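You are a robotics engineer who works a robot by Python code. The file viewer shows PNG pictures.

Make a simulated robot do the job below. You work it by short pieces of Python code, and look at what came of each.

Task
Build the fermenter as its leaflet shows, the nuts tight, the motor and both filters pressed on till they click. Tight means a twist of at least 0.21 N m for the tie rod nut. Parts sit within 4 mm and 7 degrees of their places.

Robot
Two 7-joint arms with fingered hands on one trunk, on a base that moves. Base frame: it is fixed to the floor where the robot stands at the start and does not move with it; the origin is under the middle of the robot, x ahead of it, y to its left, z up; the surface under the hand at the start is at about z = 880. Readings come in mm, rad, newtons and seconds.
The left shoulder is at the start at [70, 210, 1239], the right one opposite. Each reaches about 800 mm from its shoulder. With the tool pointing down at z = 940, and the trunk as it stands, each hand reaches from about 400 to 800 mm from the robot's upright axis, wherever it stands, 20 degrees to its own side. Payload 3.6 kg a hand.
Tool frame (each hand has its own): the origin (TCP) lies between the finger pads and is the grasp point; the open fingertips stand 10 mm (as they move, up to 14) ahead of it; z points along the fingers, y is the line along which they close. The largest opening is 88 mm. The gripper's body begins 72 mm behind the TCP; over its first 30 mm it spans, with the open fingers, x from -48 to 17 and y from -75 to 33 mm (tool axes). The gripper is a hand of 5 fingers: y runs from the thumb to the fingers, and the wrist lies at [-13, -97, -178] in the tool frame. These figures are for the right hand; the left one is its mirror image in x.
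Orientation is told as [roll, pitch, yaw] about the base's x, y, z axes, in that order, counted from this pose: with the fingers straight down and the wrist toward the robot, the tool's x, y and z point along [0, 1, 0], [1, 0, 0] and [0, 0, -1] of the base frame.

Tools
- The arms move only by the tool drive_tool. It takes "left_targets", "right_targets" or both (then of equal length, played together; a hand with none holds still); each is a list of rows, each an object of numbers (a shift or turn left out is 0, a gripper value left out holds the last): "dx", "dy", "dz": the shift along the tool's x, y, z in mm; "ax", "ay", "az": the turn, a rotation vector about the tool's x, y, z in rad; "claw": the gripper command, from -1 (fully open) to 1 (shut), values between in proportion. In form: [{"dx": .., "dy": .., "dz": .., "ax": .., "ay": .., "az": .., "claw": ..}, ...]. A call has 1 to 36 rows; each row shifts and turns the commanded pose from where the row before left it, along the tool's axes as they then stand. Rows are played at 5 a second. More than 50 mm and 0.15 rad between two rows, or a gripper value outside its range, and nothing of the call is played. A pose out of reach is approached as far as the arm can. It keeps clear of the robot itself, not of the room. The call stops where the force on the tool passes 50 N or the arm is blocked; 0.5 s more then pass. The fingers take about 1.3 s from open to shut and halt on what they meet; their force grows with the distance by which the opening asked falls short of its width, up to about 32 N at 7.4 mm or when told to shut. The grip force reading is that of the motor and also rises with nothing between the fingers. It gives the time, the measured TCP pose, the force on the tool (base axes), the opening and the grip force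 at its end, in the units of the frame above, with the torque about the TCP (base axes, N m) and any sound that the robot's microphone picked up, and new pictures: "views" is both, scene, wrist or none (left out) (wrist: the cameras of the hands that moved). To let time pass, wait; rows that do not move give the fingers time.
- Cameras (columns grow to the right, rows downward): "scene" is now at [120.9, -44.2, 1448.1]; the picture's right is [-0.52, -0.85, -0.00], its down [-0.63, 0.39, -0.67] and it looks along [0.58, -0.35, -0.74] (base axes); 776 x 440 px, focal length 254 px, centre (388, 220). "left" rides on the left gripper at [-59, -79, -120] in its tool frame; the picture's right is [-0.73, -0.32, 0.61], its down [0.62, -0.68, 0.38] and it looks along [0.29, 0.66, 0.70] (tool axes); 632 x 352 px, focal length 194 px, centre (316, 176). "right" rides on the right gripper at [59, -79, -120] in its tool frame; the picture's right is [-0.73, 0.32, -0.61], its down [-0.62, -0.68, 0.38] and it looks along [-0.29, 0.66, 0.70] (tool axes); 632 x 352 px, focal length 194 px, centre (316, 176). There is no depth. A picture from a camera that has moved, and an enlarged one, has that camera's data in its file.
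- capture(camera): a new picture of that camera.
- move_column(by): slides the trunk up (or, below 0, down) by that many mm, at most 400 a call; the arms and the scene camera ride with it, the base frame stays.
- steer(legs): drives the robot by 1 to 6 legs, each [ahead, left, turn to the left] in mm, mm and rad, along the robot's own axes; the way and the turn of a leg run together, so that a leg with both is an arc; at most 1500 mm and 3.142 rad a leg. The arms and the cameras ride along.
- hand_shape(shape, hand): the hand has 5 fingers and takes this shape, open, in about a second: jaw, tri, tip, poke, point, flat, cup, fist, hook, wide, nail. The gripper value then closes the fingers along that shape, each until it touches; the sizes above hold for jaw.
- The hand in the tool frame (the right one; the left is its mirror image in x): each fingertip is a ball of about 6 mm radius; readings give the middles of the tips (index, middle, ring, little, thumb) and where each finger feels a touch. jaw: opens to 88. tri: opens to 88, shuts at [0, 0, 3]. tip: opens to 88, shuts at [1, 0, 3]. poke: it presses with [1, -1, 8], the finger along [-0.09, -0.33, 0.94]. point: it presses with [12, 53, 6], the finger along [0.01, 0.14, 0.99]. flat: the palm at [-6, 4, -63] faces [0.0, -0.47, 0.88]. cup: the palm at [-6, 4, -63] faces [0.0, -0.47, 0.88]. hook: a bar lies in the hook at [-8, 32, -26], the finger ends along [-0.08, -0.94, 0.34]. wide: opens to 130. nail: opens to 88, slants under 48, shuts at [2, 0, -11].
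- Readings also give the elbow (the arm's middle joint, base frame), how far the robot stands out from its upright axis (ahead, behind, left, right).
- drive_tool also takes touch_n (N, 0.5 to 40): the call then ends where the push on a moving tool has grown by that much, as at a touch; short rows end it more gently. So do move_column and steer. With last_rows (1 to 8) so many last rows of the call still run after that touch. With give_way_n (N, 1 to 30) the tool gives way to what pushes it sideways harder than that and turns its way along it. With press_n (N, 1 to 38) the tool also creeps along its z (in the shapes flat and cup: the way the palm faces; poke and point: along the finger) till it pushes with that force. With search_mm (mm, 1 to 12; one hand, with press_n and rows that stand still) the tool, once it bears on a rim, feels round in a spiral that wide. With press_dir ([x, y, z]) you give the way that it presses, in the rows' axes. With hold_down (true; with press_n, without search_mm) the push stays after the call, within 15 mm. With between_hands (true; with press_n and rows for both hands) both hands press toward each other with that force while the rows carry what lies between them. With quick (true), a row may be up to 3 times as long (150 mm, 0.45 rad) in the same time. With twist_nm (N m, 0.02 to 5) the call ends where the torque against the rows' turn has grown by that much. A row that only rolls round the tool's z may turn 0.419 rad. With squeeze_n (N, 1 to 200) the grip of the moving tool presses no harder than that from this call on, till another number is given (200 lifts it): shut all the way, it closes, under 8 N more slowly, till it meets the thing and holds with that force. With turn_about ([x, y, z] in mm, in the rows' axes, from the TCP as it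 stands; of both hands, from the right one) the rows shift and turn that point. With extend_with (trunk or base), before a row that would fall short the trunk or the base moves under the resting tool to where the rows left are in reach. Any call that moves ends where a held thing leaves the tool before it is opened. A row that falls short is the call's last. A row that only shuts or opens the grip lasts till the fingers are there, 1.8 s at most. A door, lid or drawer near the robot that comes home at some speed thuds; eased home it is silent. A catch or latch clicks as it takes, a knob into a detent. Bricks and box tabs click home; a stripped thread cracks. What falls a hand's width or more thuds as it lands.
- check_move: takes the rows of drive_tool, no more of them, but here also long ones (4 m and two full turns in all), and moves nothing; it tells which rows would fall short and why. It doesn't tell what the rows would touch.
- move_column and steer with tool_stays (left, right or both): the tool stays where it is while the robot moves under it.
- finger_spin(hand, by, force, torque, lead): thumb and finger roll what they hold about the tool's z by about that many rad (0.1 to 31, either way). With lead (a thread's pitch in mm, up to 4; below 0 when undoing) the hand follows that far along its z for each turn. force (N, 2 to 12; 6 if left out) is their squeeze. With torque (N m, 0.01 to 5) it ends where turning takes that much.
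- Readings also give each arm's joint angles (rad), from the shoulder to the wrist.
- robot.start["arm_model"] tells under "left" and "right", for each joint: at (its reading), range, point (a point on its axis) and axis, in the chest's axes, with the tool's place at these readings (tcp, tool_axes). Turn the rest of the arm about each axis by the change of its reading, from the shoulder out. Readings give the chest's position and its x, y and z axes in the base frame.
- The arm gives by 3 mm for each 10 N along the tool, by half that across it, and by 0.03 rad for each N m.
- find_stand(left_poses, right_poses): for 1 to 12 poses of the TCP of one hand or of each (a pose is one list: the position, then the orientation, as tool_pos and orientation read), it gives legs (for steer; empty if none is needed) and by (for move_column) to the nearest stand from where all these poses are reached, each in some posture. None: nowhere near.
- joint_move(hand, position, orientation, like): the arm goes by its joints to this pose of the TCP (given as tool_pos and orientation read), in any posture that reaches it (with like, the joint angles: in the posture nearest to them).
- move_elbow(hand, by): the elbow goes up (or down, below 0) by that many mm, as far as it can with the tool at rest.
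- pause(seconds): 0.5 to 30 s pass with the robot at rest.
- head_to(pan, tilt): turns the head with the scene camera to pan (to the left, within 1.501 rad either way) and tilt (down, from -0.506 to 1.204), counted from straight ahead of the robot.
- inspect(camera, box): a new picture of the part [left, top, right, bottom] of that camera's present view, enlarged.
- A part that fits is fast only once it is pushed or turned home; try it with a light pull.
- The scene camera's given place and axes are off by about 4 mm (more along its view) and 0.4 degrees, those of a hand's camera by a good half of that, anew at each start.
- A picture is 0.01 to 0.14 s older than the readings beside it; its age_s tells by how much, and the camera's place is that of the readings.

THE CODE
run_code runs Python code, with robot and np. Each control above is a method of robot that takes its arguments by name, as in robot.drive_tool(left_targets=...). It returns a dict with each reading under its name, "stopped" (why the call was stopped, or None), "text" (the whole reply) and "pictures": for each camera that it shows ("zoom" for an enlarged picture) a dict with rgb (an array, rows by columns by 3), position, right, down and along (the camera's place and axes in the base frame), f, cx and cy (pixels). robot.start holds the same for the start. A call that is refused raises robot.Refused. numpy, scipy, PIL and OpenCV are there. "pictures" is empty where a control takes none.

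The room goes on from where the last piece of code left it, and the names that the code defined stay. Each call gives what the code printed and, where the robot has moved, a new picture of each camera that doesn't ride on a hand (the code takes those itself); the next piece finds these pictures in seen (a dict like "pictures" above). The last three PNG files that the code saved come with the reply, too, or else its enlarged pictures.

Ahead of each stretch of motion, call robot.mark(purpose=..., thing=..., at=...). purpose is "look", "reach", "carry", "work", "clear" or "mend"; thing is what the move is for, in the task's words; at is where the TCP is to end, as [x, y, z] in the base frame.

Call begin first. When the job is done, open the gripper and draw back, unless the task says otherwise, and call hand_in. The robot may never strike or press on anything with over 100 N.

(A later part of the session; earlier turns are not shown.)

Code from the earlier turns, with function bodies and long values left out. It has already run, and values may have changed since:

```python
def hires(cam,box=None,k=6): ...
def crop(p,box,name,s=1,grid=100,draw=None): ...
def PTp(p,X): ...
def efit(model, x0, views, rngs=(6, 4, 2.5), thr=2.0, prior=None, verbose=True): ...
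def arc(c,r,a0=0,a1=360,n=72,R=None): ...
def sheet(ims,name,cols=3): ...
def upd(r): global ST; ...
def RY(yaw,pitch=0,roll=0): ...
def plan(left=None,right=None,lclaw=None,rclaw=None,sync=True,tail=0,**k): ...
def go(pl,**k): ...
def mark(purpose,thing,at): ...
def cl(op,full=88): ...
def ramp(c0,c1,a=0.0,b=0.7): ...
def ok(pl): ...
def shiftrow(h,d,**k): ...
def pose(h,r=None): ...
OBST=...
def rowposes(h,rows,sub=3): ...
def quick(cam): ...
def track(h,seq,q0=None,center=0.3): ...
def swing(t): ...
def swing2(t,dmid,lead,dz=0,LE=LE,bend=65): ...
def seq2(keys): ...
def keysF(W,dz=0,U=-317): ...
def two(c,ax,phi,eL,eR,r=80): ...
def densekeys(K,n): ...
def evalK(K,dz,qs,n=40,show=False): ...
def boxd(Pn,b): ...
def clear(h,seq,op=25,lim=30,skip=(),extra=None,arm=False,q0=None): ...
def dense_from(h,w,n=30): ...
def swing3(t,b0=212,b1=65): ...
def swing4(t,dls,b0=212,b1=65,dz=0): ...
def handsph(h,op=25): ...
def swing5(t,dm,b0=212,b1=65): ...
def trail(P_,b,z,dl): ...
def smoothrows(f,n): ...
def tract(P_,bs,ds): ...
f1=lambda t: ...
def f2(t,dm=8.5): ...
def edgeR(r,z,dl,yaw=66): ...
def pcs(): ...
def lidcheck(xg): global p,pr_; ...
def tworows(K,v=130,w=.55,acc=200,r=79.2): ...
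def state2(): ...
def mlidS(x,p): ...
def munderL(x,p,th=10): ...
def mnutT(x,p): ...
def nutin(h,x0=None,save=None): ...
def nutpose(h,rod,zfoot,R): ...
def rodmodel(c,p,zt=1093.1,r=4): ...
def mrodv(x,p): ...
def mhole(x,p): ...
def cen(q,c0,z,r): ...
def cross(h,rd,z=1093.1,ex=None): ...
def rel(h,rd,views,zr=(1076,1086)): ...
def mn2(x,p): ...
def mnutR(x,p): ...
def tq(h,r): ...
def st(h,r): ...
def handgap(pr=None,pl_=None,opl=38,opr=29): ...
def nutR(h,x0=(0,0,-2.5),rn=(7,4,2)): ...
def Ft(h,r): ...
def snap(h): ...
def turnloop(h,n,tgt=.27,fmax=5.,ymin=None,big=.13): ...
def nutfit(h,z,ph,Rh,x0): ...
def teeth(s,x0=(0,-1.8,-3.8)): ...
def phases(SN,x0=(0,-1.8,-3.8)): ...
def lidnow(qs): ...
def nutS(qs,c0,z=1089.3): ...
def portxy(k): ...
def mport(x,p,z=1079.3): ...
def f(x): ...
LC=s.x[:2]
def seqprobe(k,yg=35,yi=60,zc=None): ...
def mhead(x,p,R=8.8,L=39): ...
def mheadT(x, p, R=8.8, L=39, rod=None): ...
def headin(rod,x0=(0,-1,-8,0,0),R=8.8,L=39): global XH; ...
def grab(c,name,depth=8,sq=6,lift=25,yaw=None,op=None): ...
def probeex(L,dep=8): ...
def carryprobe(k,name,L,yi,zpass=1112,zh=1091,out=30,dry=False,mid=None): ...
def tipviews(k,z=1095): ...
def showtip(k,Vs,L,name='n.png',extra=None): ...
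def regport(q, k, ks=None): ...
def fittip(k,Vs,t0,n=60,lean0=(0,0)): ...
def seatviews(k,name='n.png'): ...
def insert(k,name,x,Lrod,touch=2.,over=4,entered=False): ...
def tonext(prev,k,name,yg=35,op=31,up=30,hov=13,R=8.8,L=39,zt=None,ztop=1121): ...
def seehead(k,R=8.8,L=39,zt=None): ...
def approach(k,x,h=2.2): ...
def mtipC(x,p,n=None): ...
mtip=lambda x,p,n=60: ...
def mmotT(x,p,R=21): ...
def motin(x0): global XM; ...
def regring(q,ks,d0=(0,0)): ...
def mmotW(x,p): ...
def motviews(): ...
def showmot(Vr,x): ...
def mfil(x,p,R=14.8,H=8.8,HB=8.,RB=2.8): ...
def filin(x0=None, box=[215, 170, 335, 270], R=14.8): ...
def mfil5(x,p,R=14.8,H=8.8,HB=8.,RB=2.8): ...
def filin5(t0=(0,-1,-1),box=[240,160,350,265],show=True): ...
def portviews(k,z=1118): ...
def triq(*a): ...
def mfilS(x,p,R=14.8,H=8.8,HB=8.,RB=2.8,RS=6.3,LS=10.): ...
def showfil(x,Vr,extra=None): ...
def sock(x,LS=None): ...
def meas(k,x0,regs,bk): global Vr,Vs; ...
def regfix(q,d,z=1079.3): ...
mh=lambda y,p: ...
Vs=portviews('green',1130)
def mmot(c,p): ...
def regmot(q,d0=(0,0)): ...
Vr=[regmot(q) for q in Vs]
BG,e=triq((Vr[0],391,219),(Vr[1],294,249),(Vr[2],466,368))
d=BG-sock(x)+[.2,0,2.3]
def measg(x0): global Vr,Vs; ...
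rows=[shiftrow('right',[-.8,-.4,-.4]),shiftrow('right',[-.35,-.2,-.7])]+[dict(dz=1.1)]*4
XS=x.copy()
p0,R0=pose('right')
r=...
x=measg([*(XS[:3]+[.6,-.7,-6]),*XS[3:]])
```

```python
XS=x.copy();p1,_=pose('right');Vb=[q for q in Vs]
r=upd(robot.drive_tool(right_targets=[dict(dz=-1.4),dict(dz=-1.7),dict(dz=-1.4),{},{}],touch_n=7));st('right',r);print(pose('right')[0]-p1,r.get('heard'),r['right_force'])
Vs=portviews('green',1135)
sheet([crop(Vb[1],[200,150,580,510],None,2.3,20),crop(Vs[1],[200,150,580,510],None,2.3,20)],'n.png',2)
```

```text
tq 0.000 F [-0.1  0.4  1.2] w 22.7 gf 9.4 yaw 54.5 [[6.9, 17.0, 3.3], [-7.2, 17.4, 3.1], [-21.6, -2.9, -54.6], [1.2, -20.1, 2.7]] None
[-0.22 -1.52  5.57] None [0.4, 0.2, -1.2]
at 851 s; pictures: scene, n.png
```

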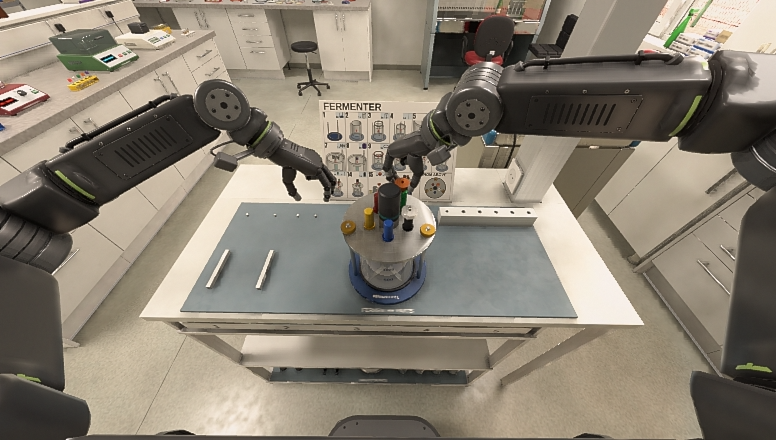

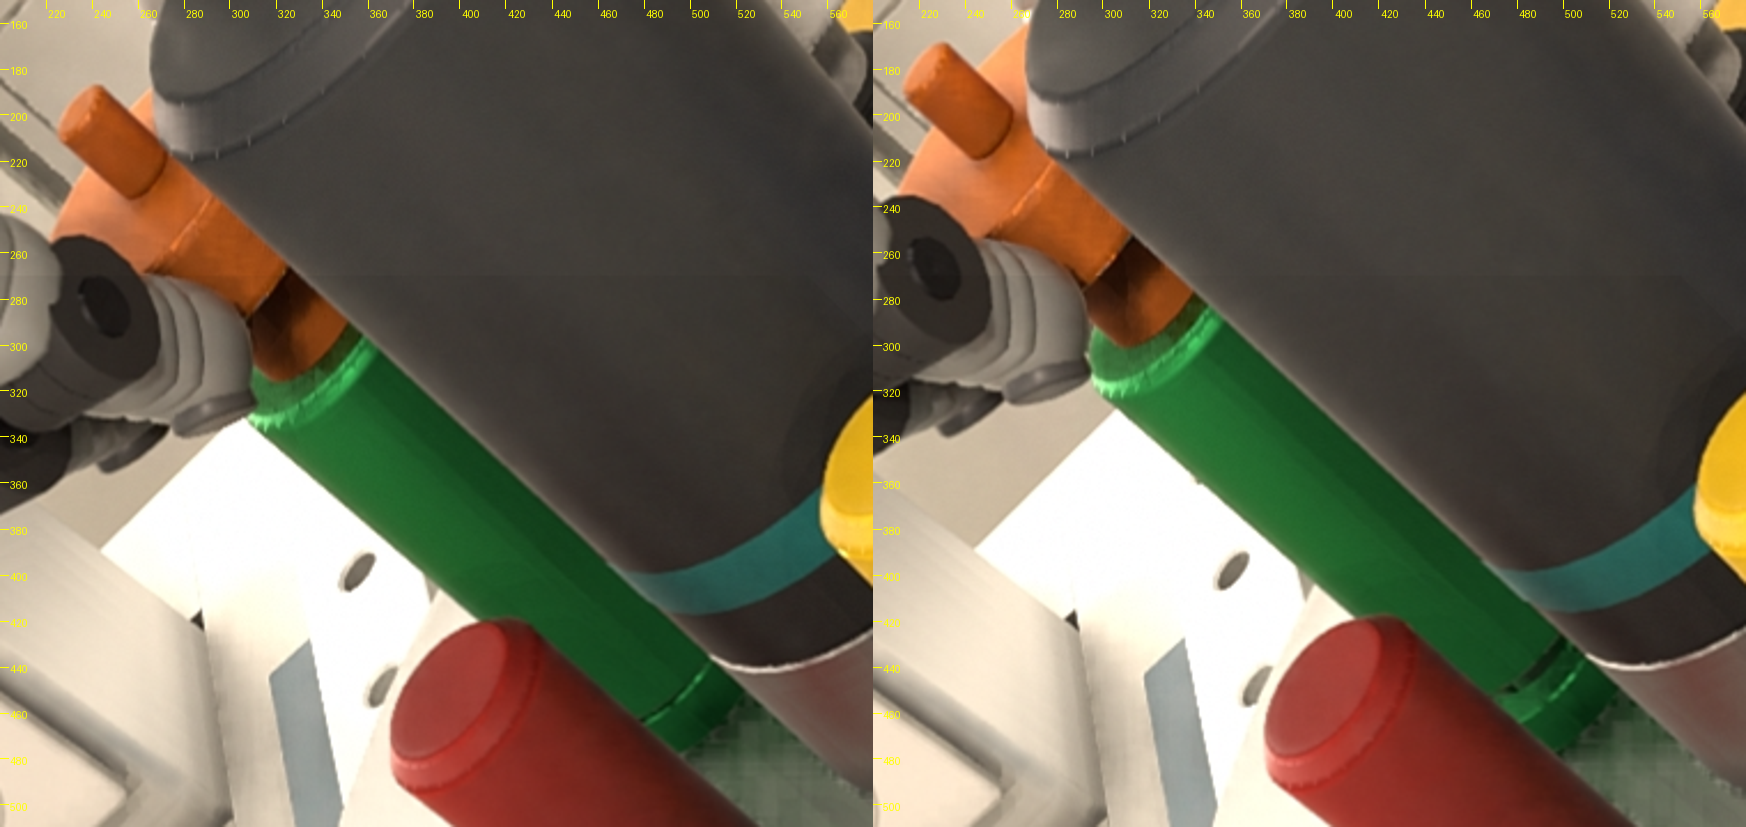

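```python
r=upd(robot.drive_tool(right_targets=[dict(dz=1.5),dict(dz=1.7),dict(dz=1.4)],touch_n=5));st('right',r)
p0,R0=pose('right');mark('clear','orange filter',[560,-490,1200])
r=upd(robot.drive_tool(right_targets=[dict(claw=cl(42))]));st('right',r)
OBST['forange']=(595,-341,15,1129,1149);OBST['bgreen']=(595,-341,3.2,1073,1157)
p0,R0=pose('right');pL,RL=pose('left')
pl=plan(right=[(p0+[1,-1,48],R0,18),(np.array([555,-500,1205.]),RY(40))],left=[(pL+[-45,110,45],RY(-62))],v=190,acc=350,rclaw=ramp(cl(42),-1,.45,.95),lclaw=ramp(cl(42),-1,.3,.9))
seq=rowposes('right',pl['right_targets'],2)
clear('right',seq[:8],op=42,lim=20);clear('right',seq[8:],op=88,lim=30,arm=True);clear('left',pl,op=88,lim=30,arm=True);print(ok(pl),len(pl['right_targets']))
Vs=portviews('green',1135);sheet([crop(q,[0,0,q['rgb'].shape[1],q['rgb'].shape[0]],None,1.2,100) for q in Vs[:2]],'n.png',2)
```

```text
tq 0.020 F [-0.8  0.1 -3. ] w 23.0 gf 11.1 yaw 54.4 [[6.9, 17.0, 3.3], [-7.2, 17.4, 3.1], [-21.6, -2.9, -54.6], [1.2, -20.1, 2.7]] None
  tq 0.010 F [ 0.5 -0.3 -0.7] w 41.0 gf 0.1 yaw 54.4 [[6.8, 25.8, 4.0], [-6.6, 26.7, 3.2], [-21.6, -5.6, -48.8], [0.3, -28.2, 2.7]] None
right clear {'hgreen': (14.2, 0, [-8.0, 27.0, 3.0]), 'bgreen': (15.4, 0, [0.0, 27.0, 2.0]), 'motor': (19.9, 0, [0.0, 27.0, 2.0]), 'fwhite': (19.3, 0, [0.0, -27.0, 2.0]), 'forange': (3.6, 0, [0.0, 27.0, 2.0])} of 8 
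right clear {} of 11 ik err 0 margin 0.30
left clear {} of 19 ik err 0 margin 0.23
True 9
at 854 s; pictures: scene, n.png
```

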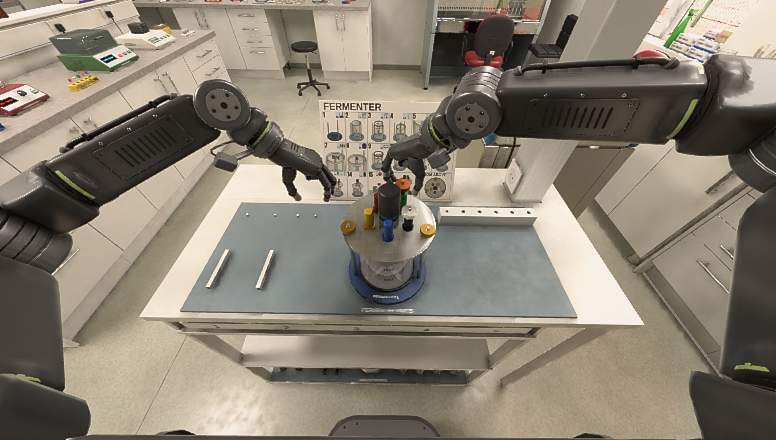

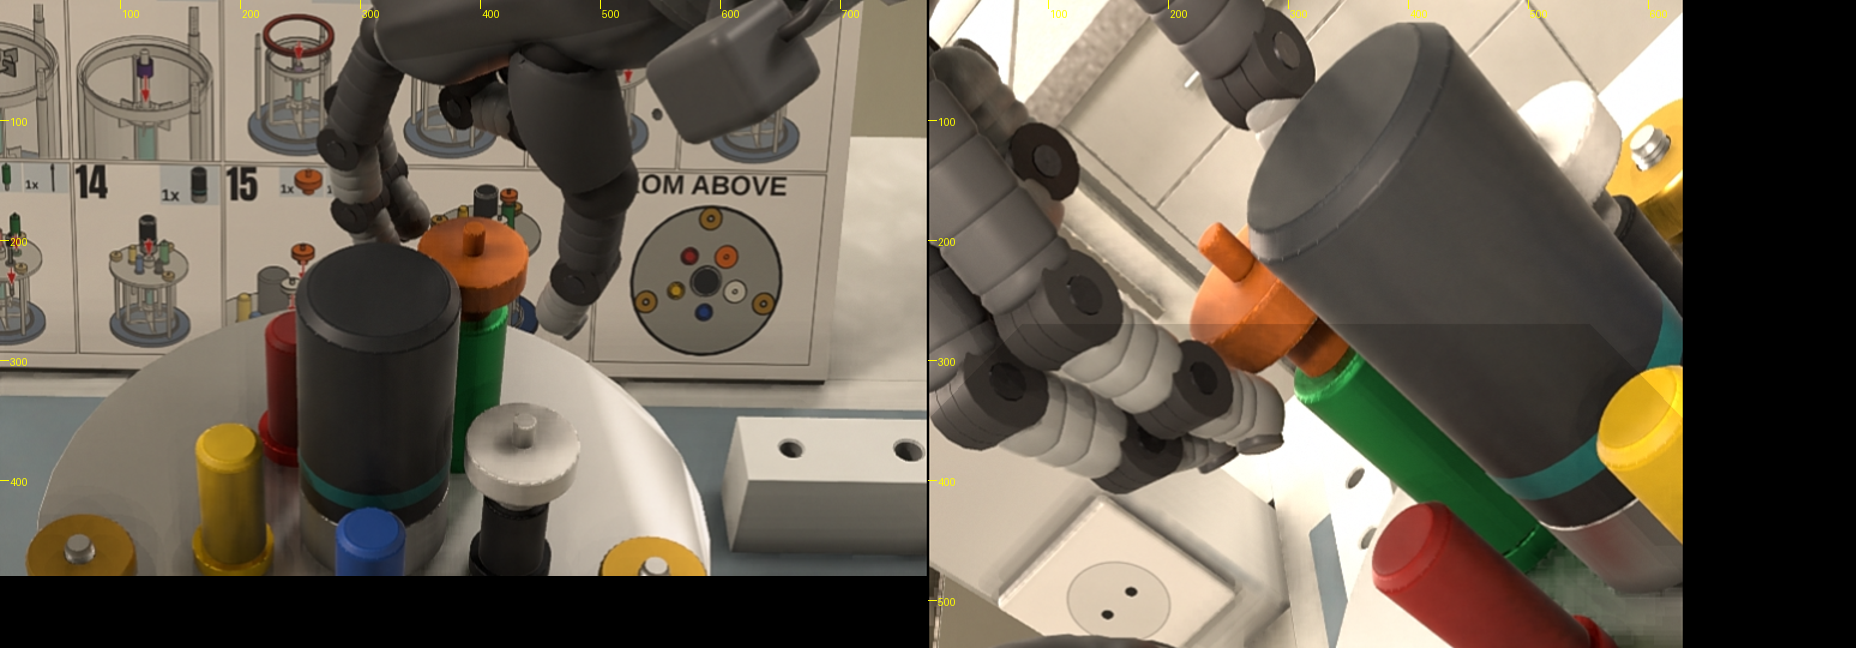

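```python
r=go(pl)
Vf=[]
for cam,(a,b) in (('scene',(66,75)),('left',(95,95)),('right',(100,90))):
    q=quick(cam);u,v=PTp(q,np.array([[*LC,1040]]))[0];print(cam,u,v);Vf.append(hires(cam,[u-a,v-b,u+a,v+b]))
crop(Vf[0],[0,0,Vf[0]['rgb'].shape[1],Vf[0]['rgb'].shape[0]],'a.png',1.6,0)
crop(Vf[1],[0,0,Vf[1]['rgb'].shape[1],Vf[1]['rgb'].shape[0]],'b.png',1.2,0)
crop(Vf[2],[0,0,Vf[2]['rgb'].shape[1],Vf[2]['rgb'].shape[0]],'c.png',1.2,0)
```

```text
t 856.3 stopped: None
  left [ 544.6   -51.76 1164.54] [  0.03  -0.3  -62.05] F [1.03 0.4  0.9 ] M [-0.   -0.03  0.02] w 88.1 gf 0.0 q [ 1.49  1.29 -1.2   1.93  1.93 -1.26 -0.45]
  right [ 553.92 -499.54 1203.98] [-0.24  0.13 40.02] F [-0.17  0.58  0.  ] M [ 0.    0.   -0.02] w 82.6 gf 0.1 q [ 2.29  1.1  -1.99  2.08  1.78 -1.    0.27]
  > left joints allow a turn about the tool's z of: [0.873, -1.047]
  > right joints allow a turn about the tool's z of: [1.92, -1.222]
scene 388.54880480864193 232.10148300316914
left 358.27255634247604 93.73535995715967
right 212.9928894084175 128.50789749169036
at 856 s; pictures: scene, a.png, b.png, c.png
```

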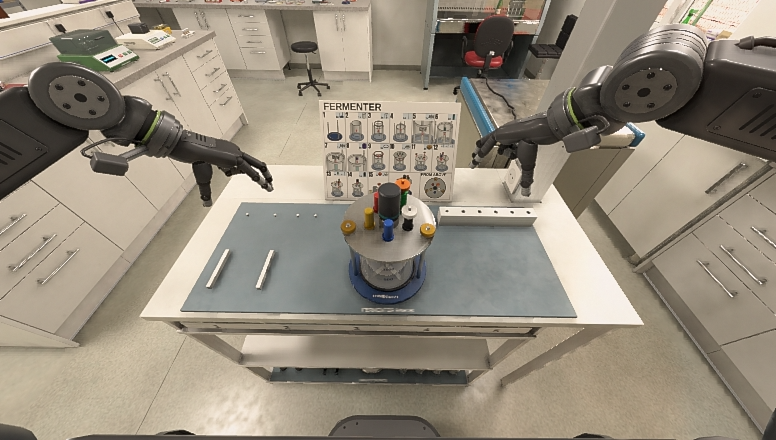

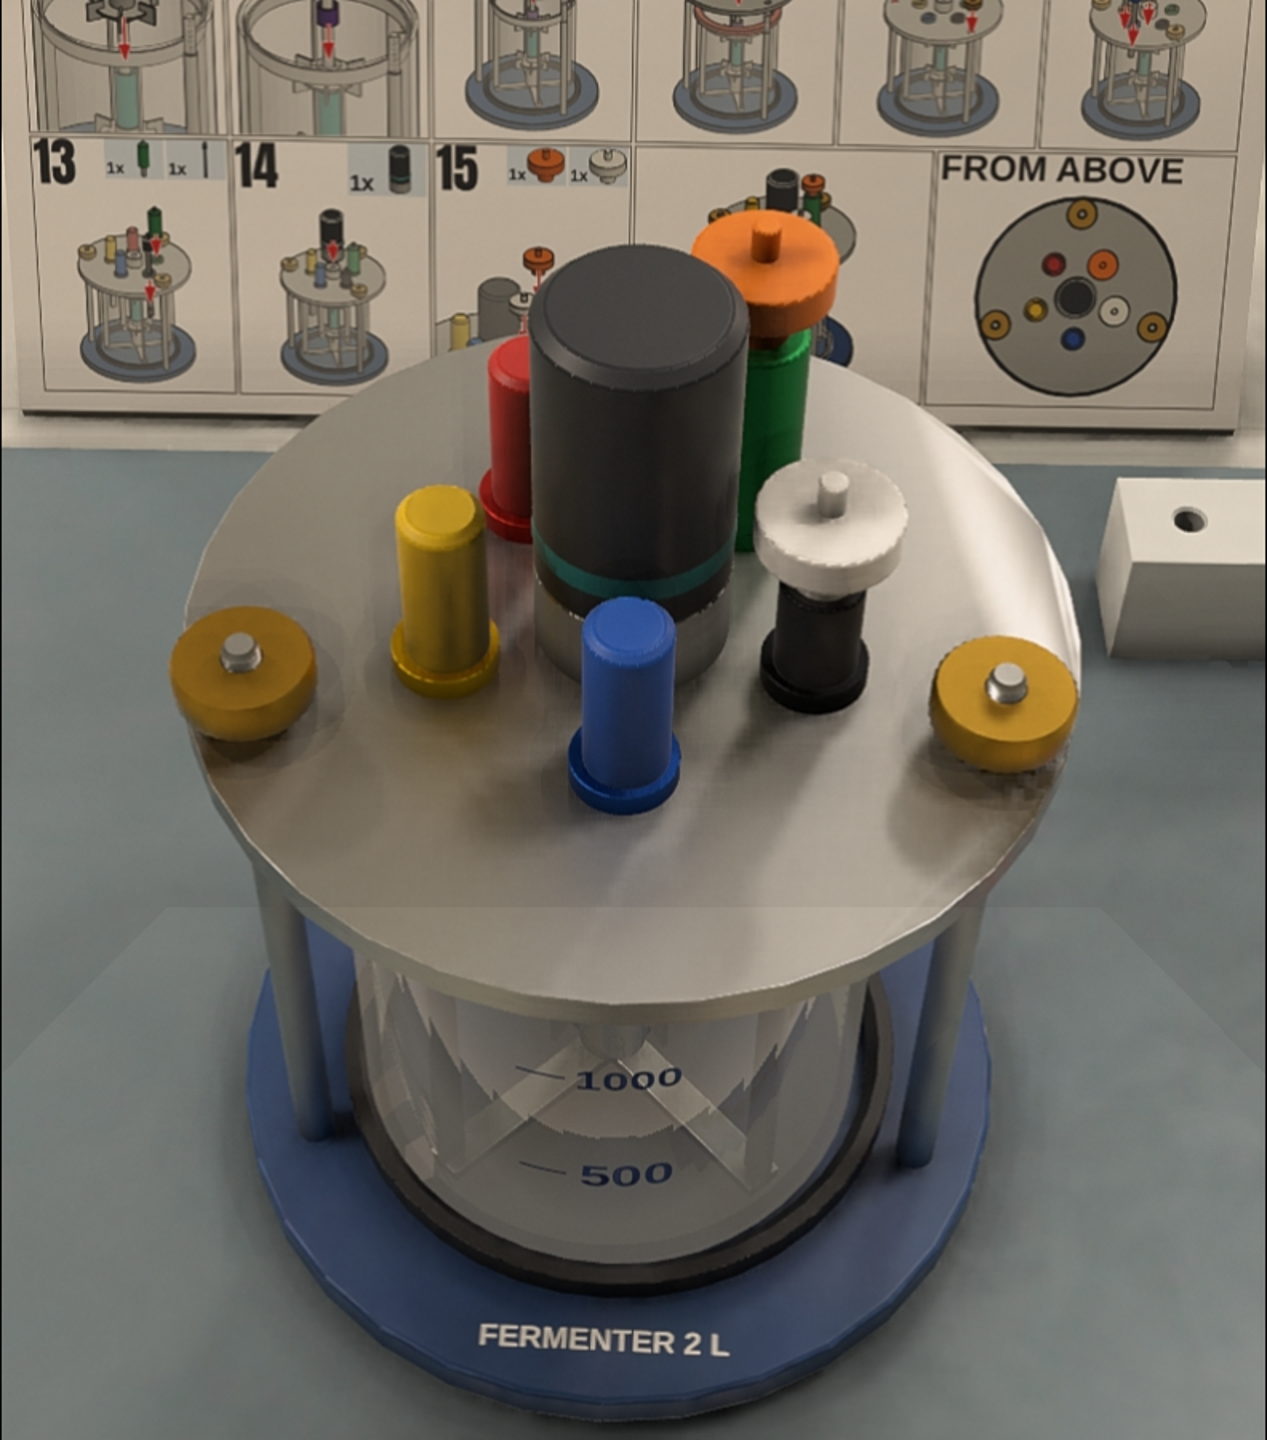

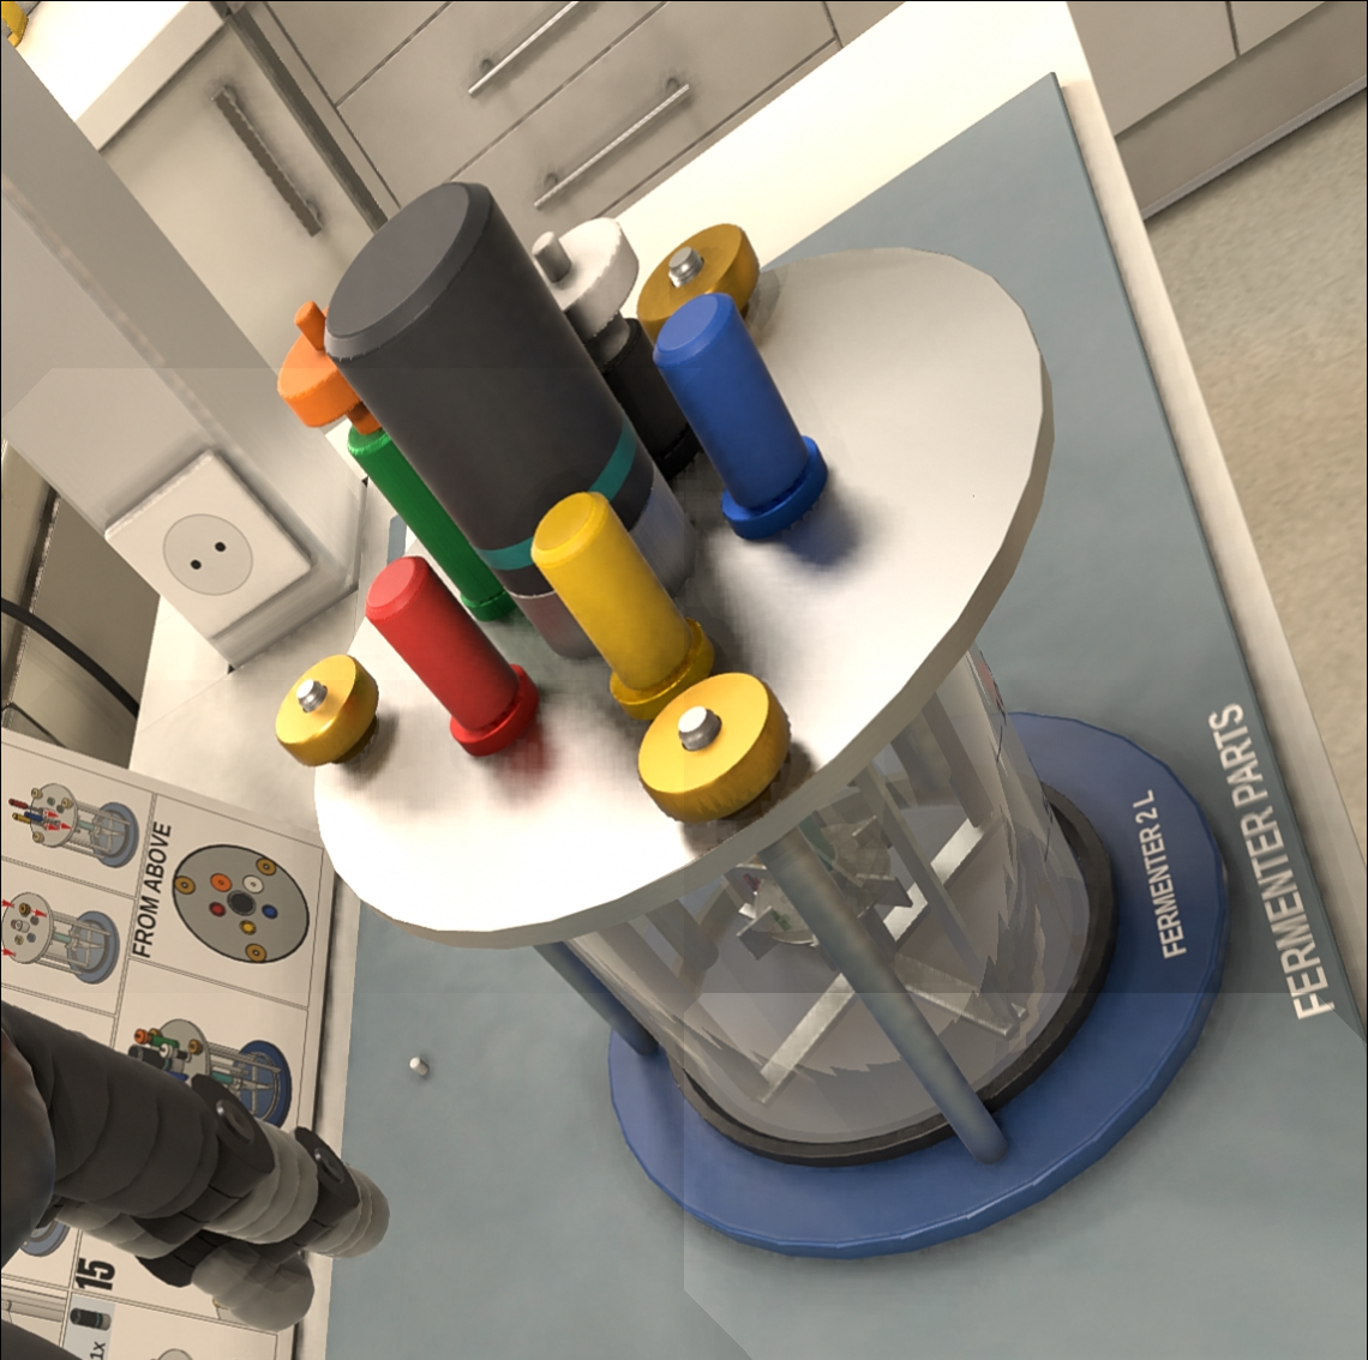

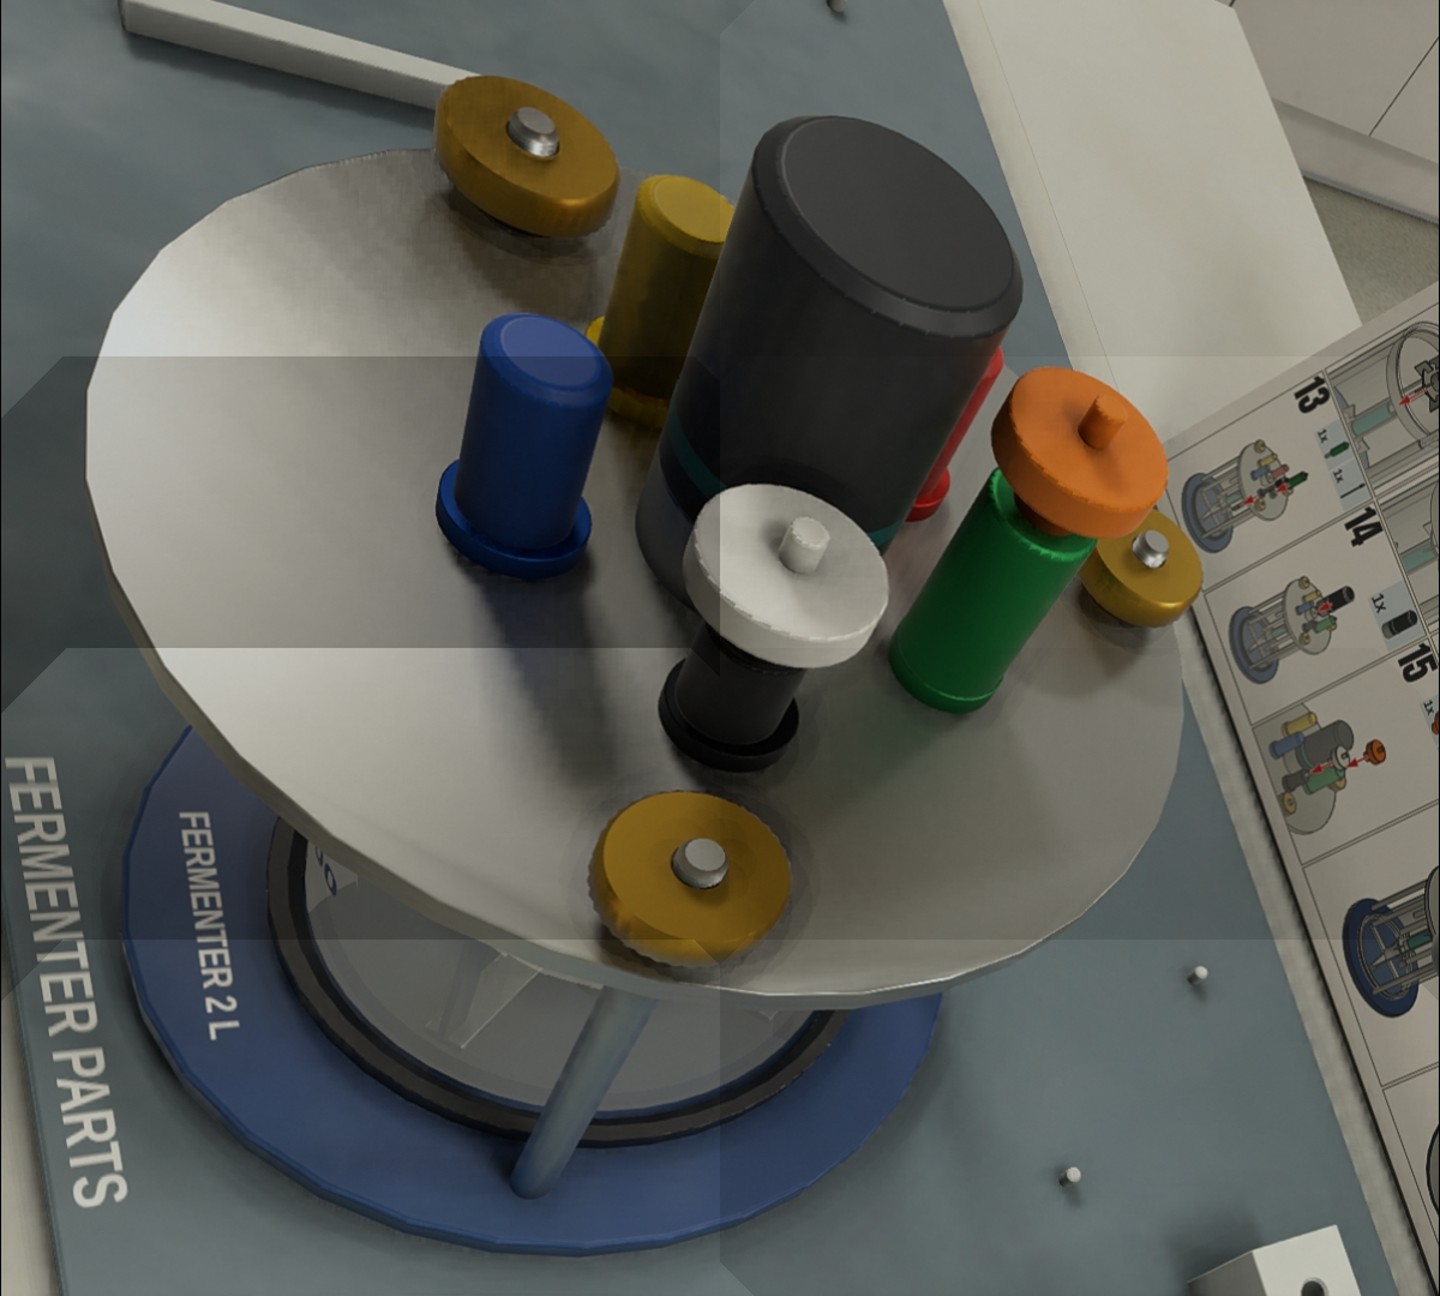

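Request:
hand_in()

```text
Handed in.
```

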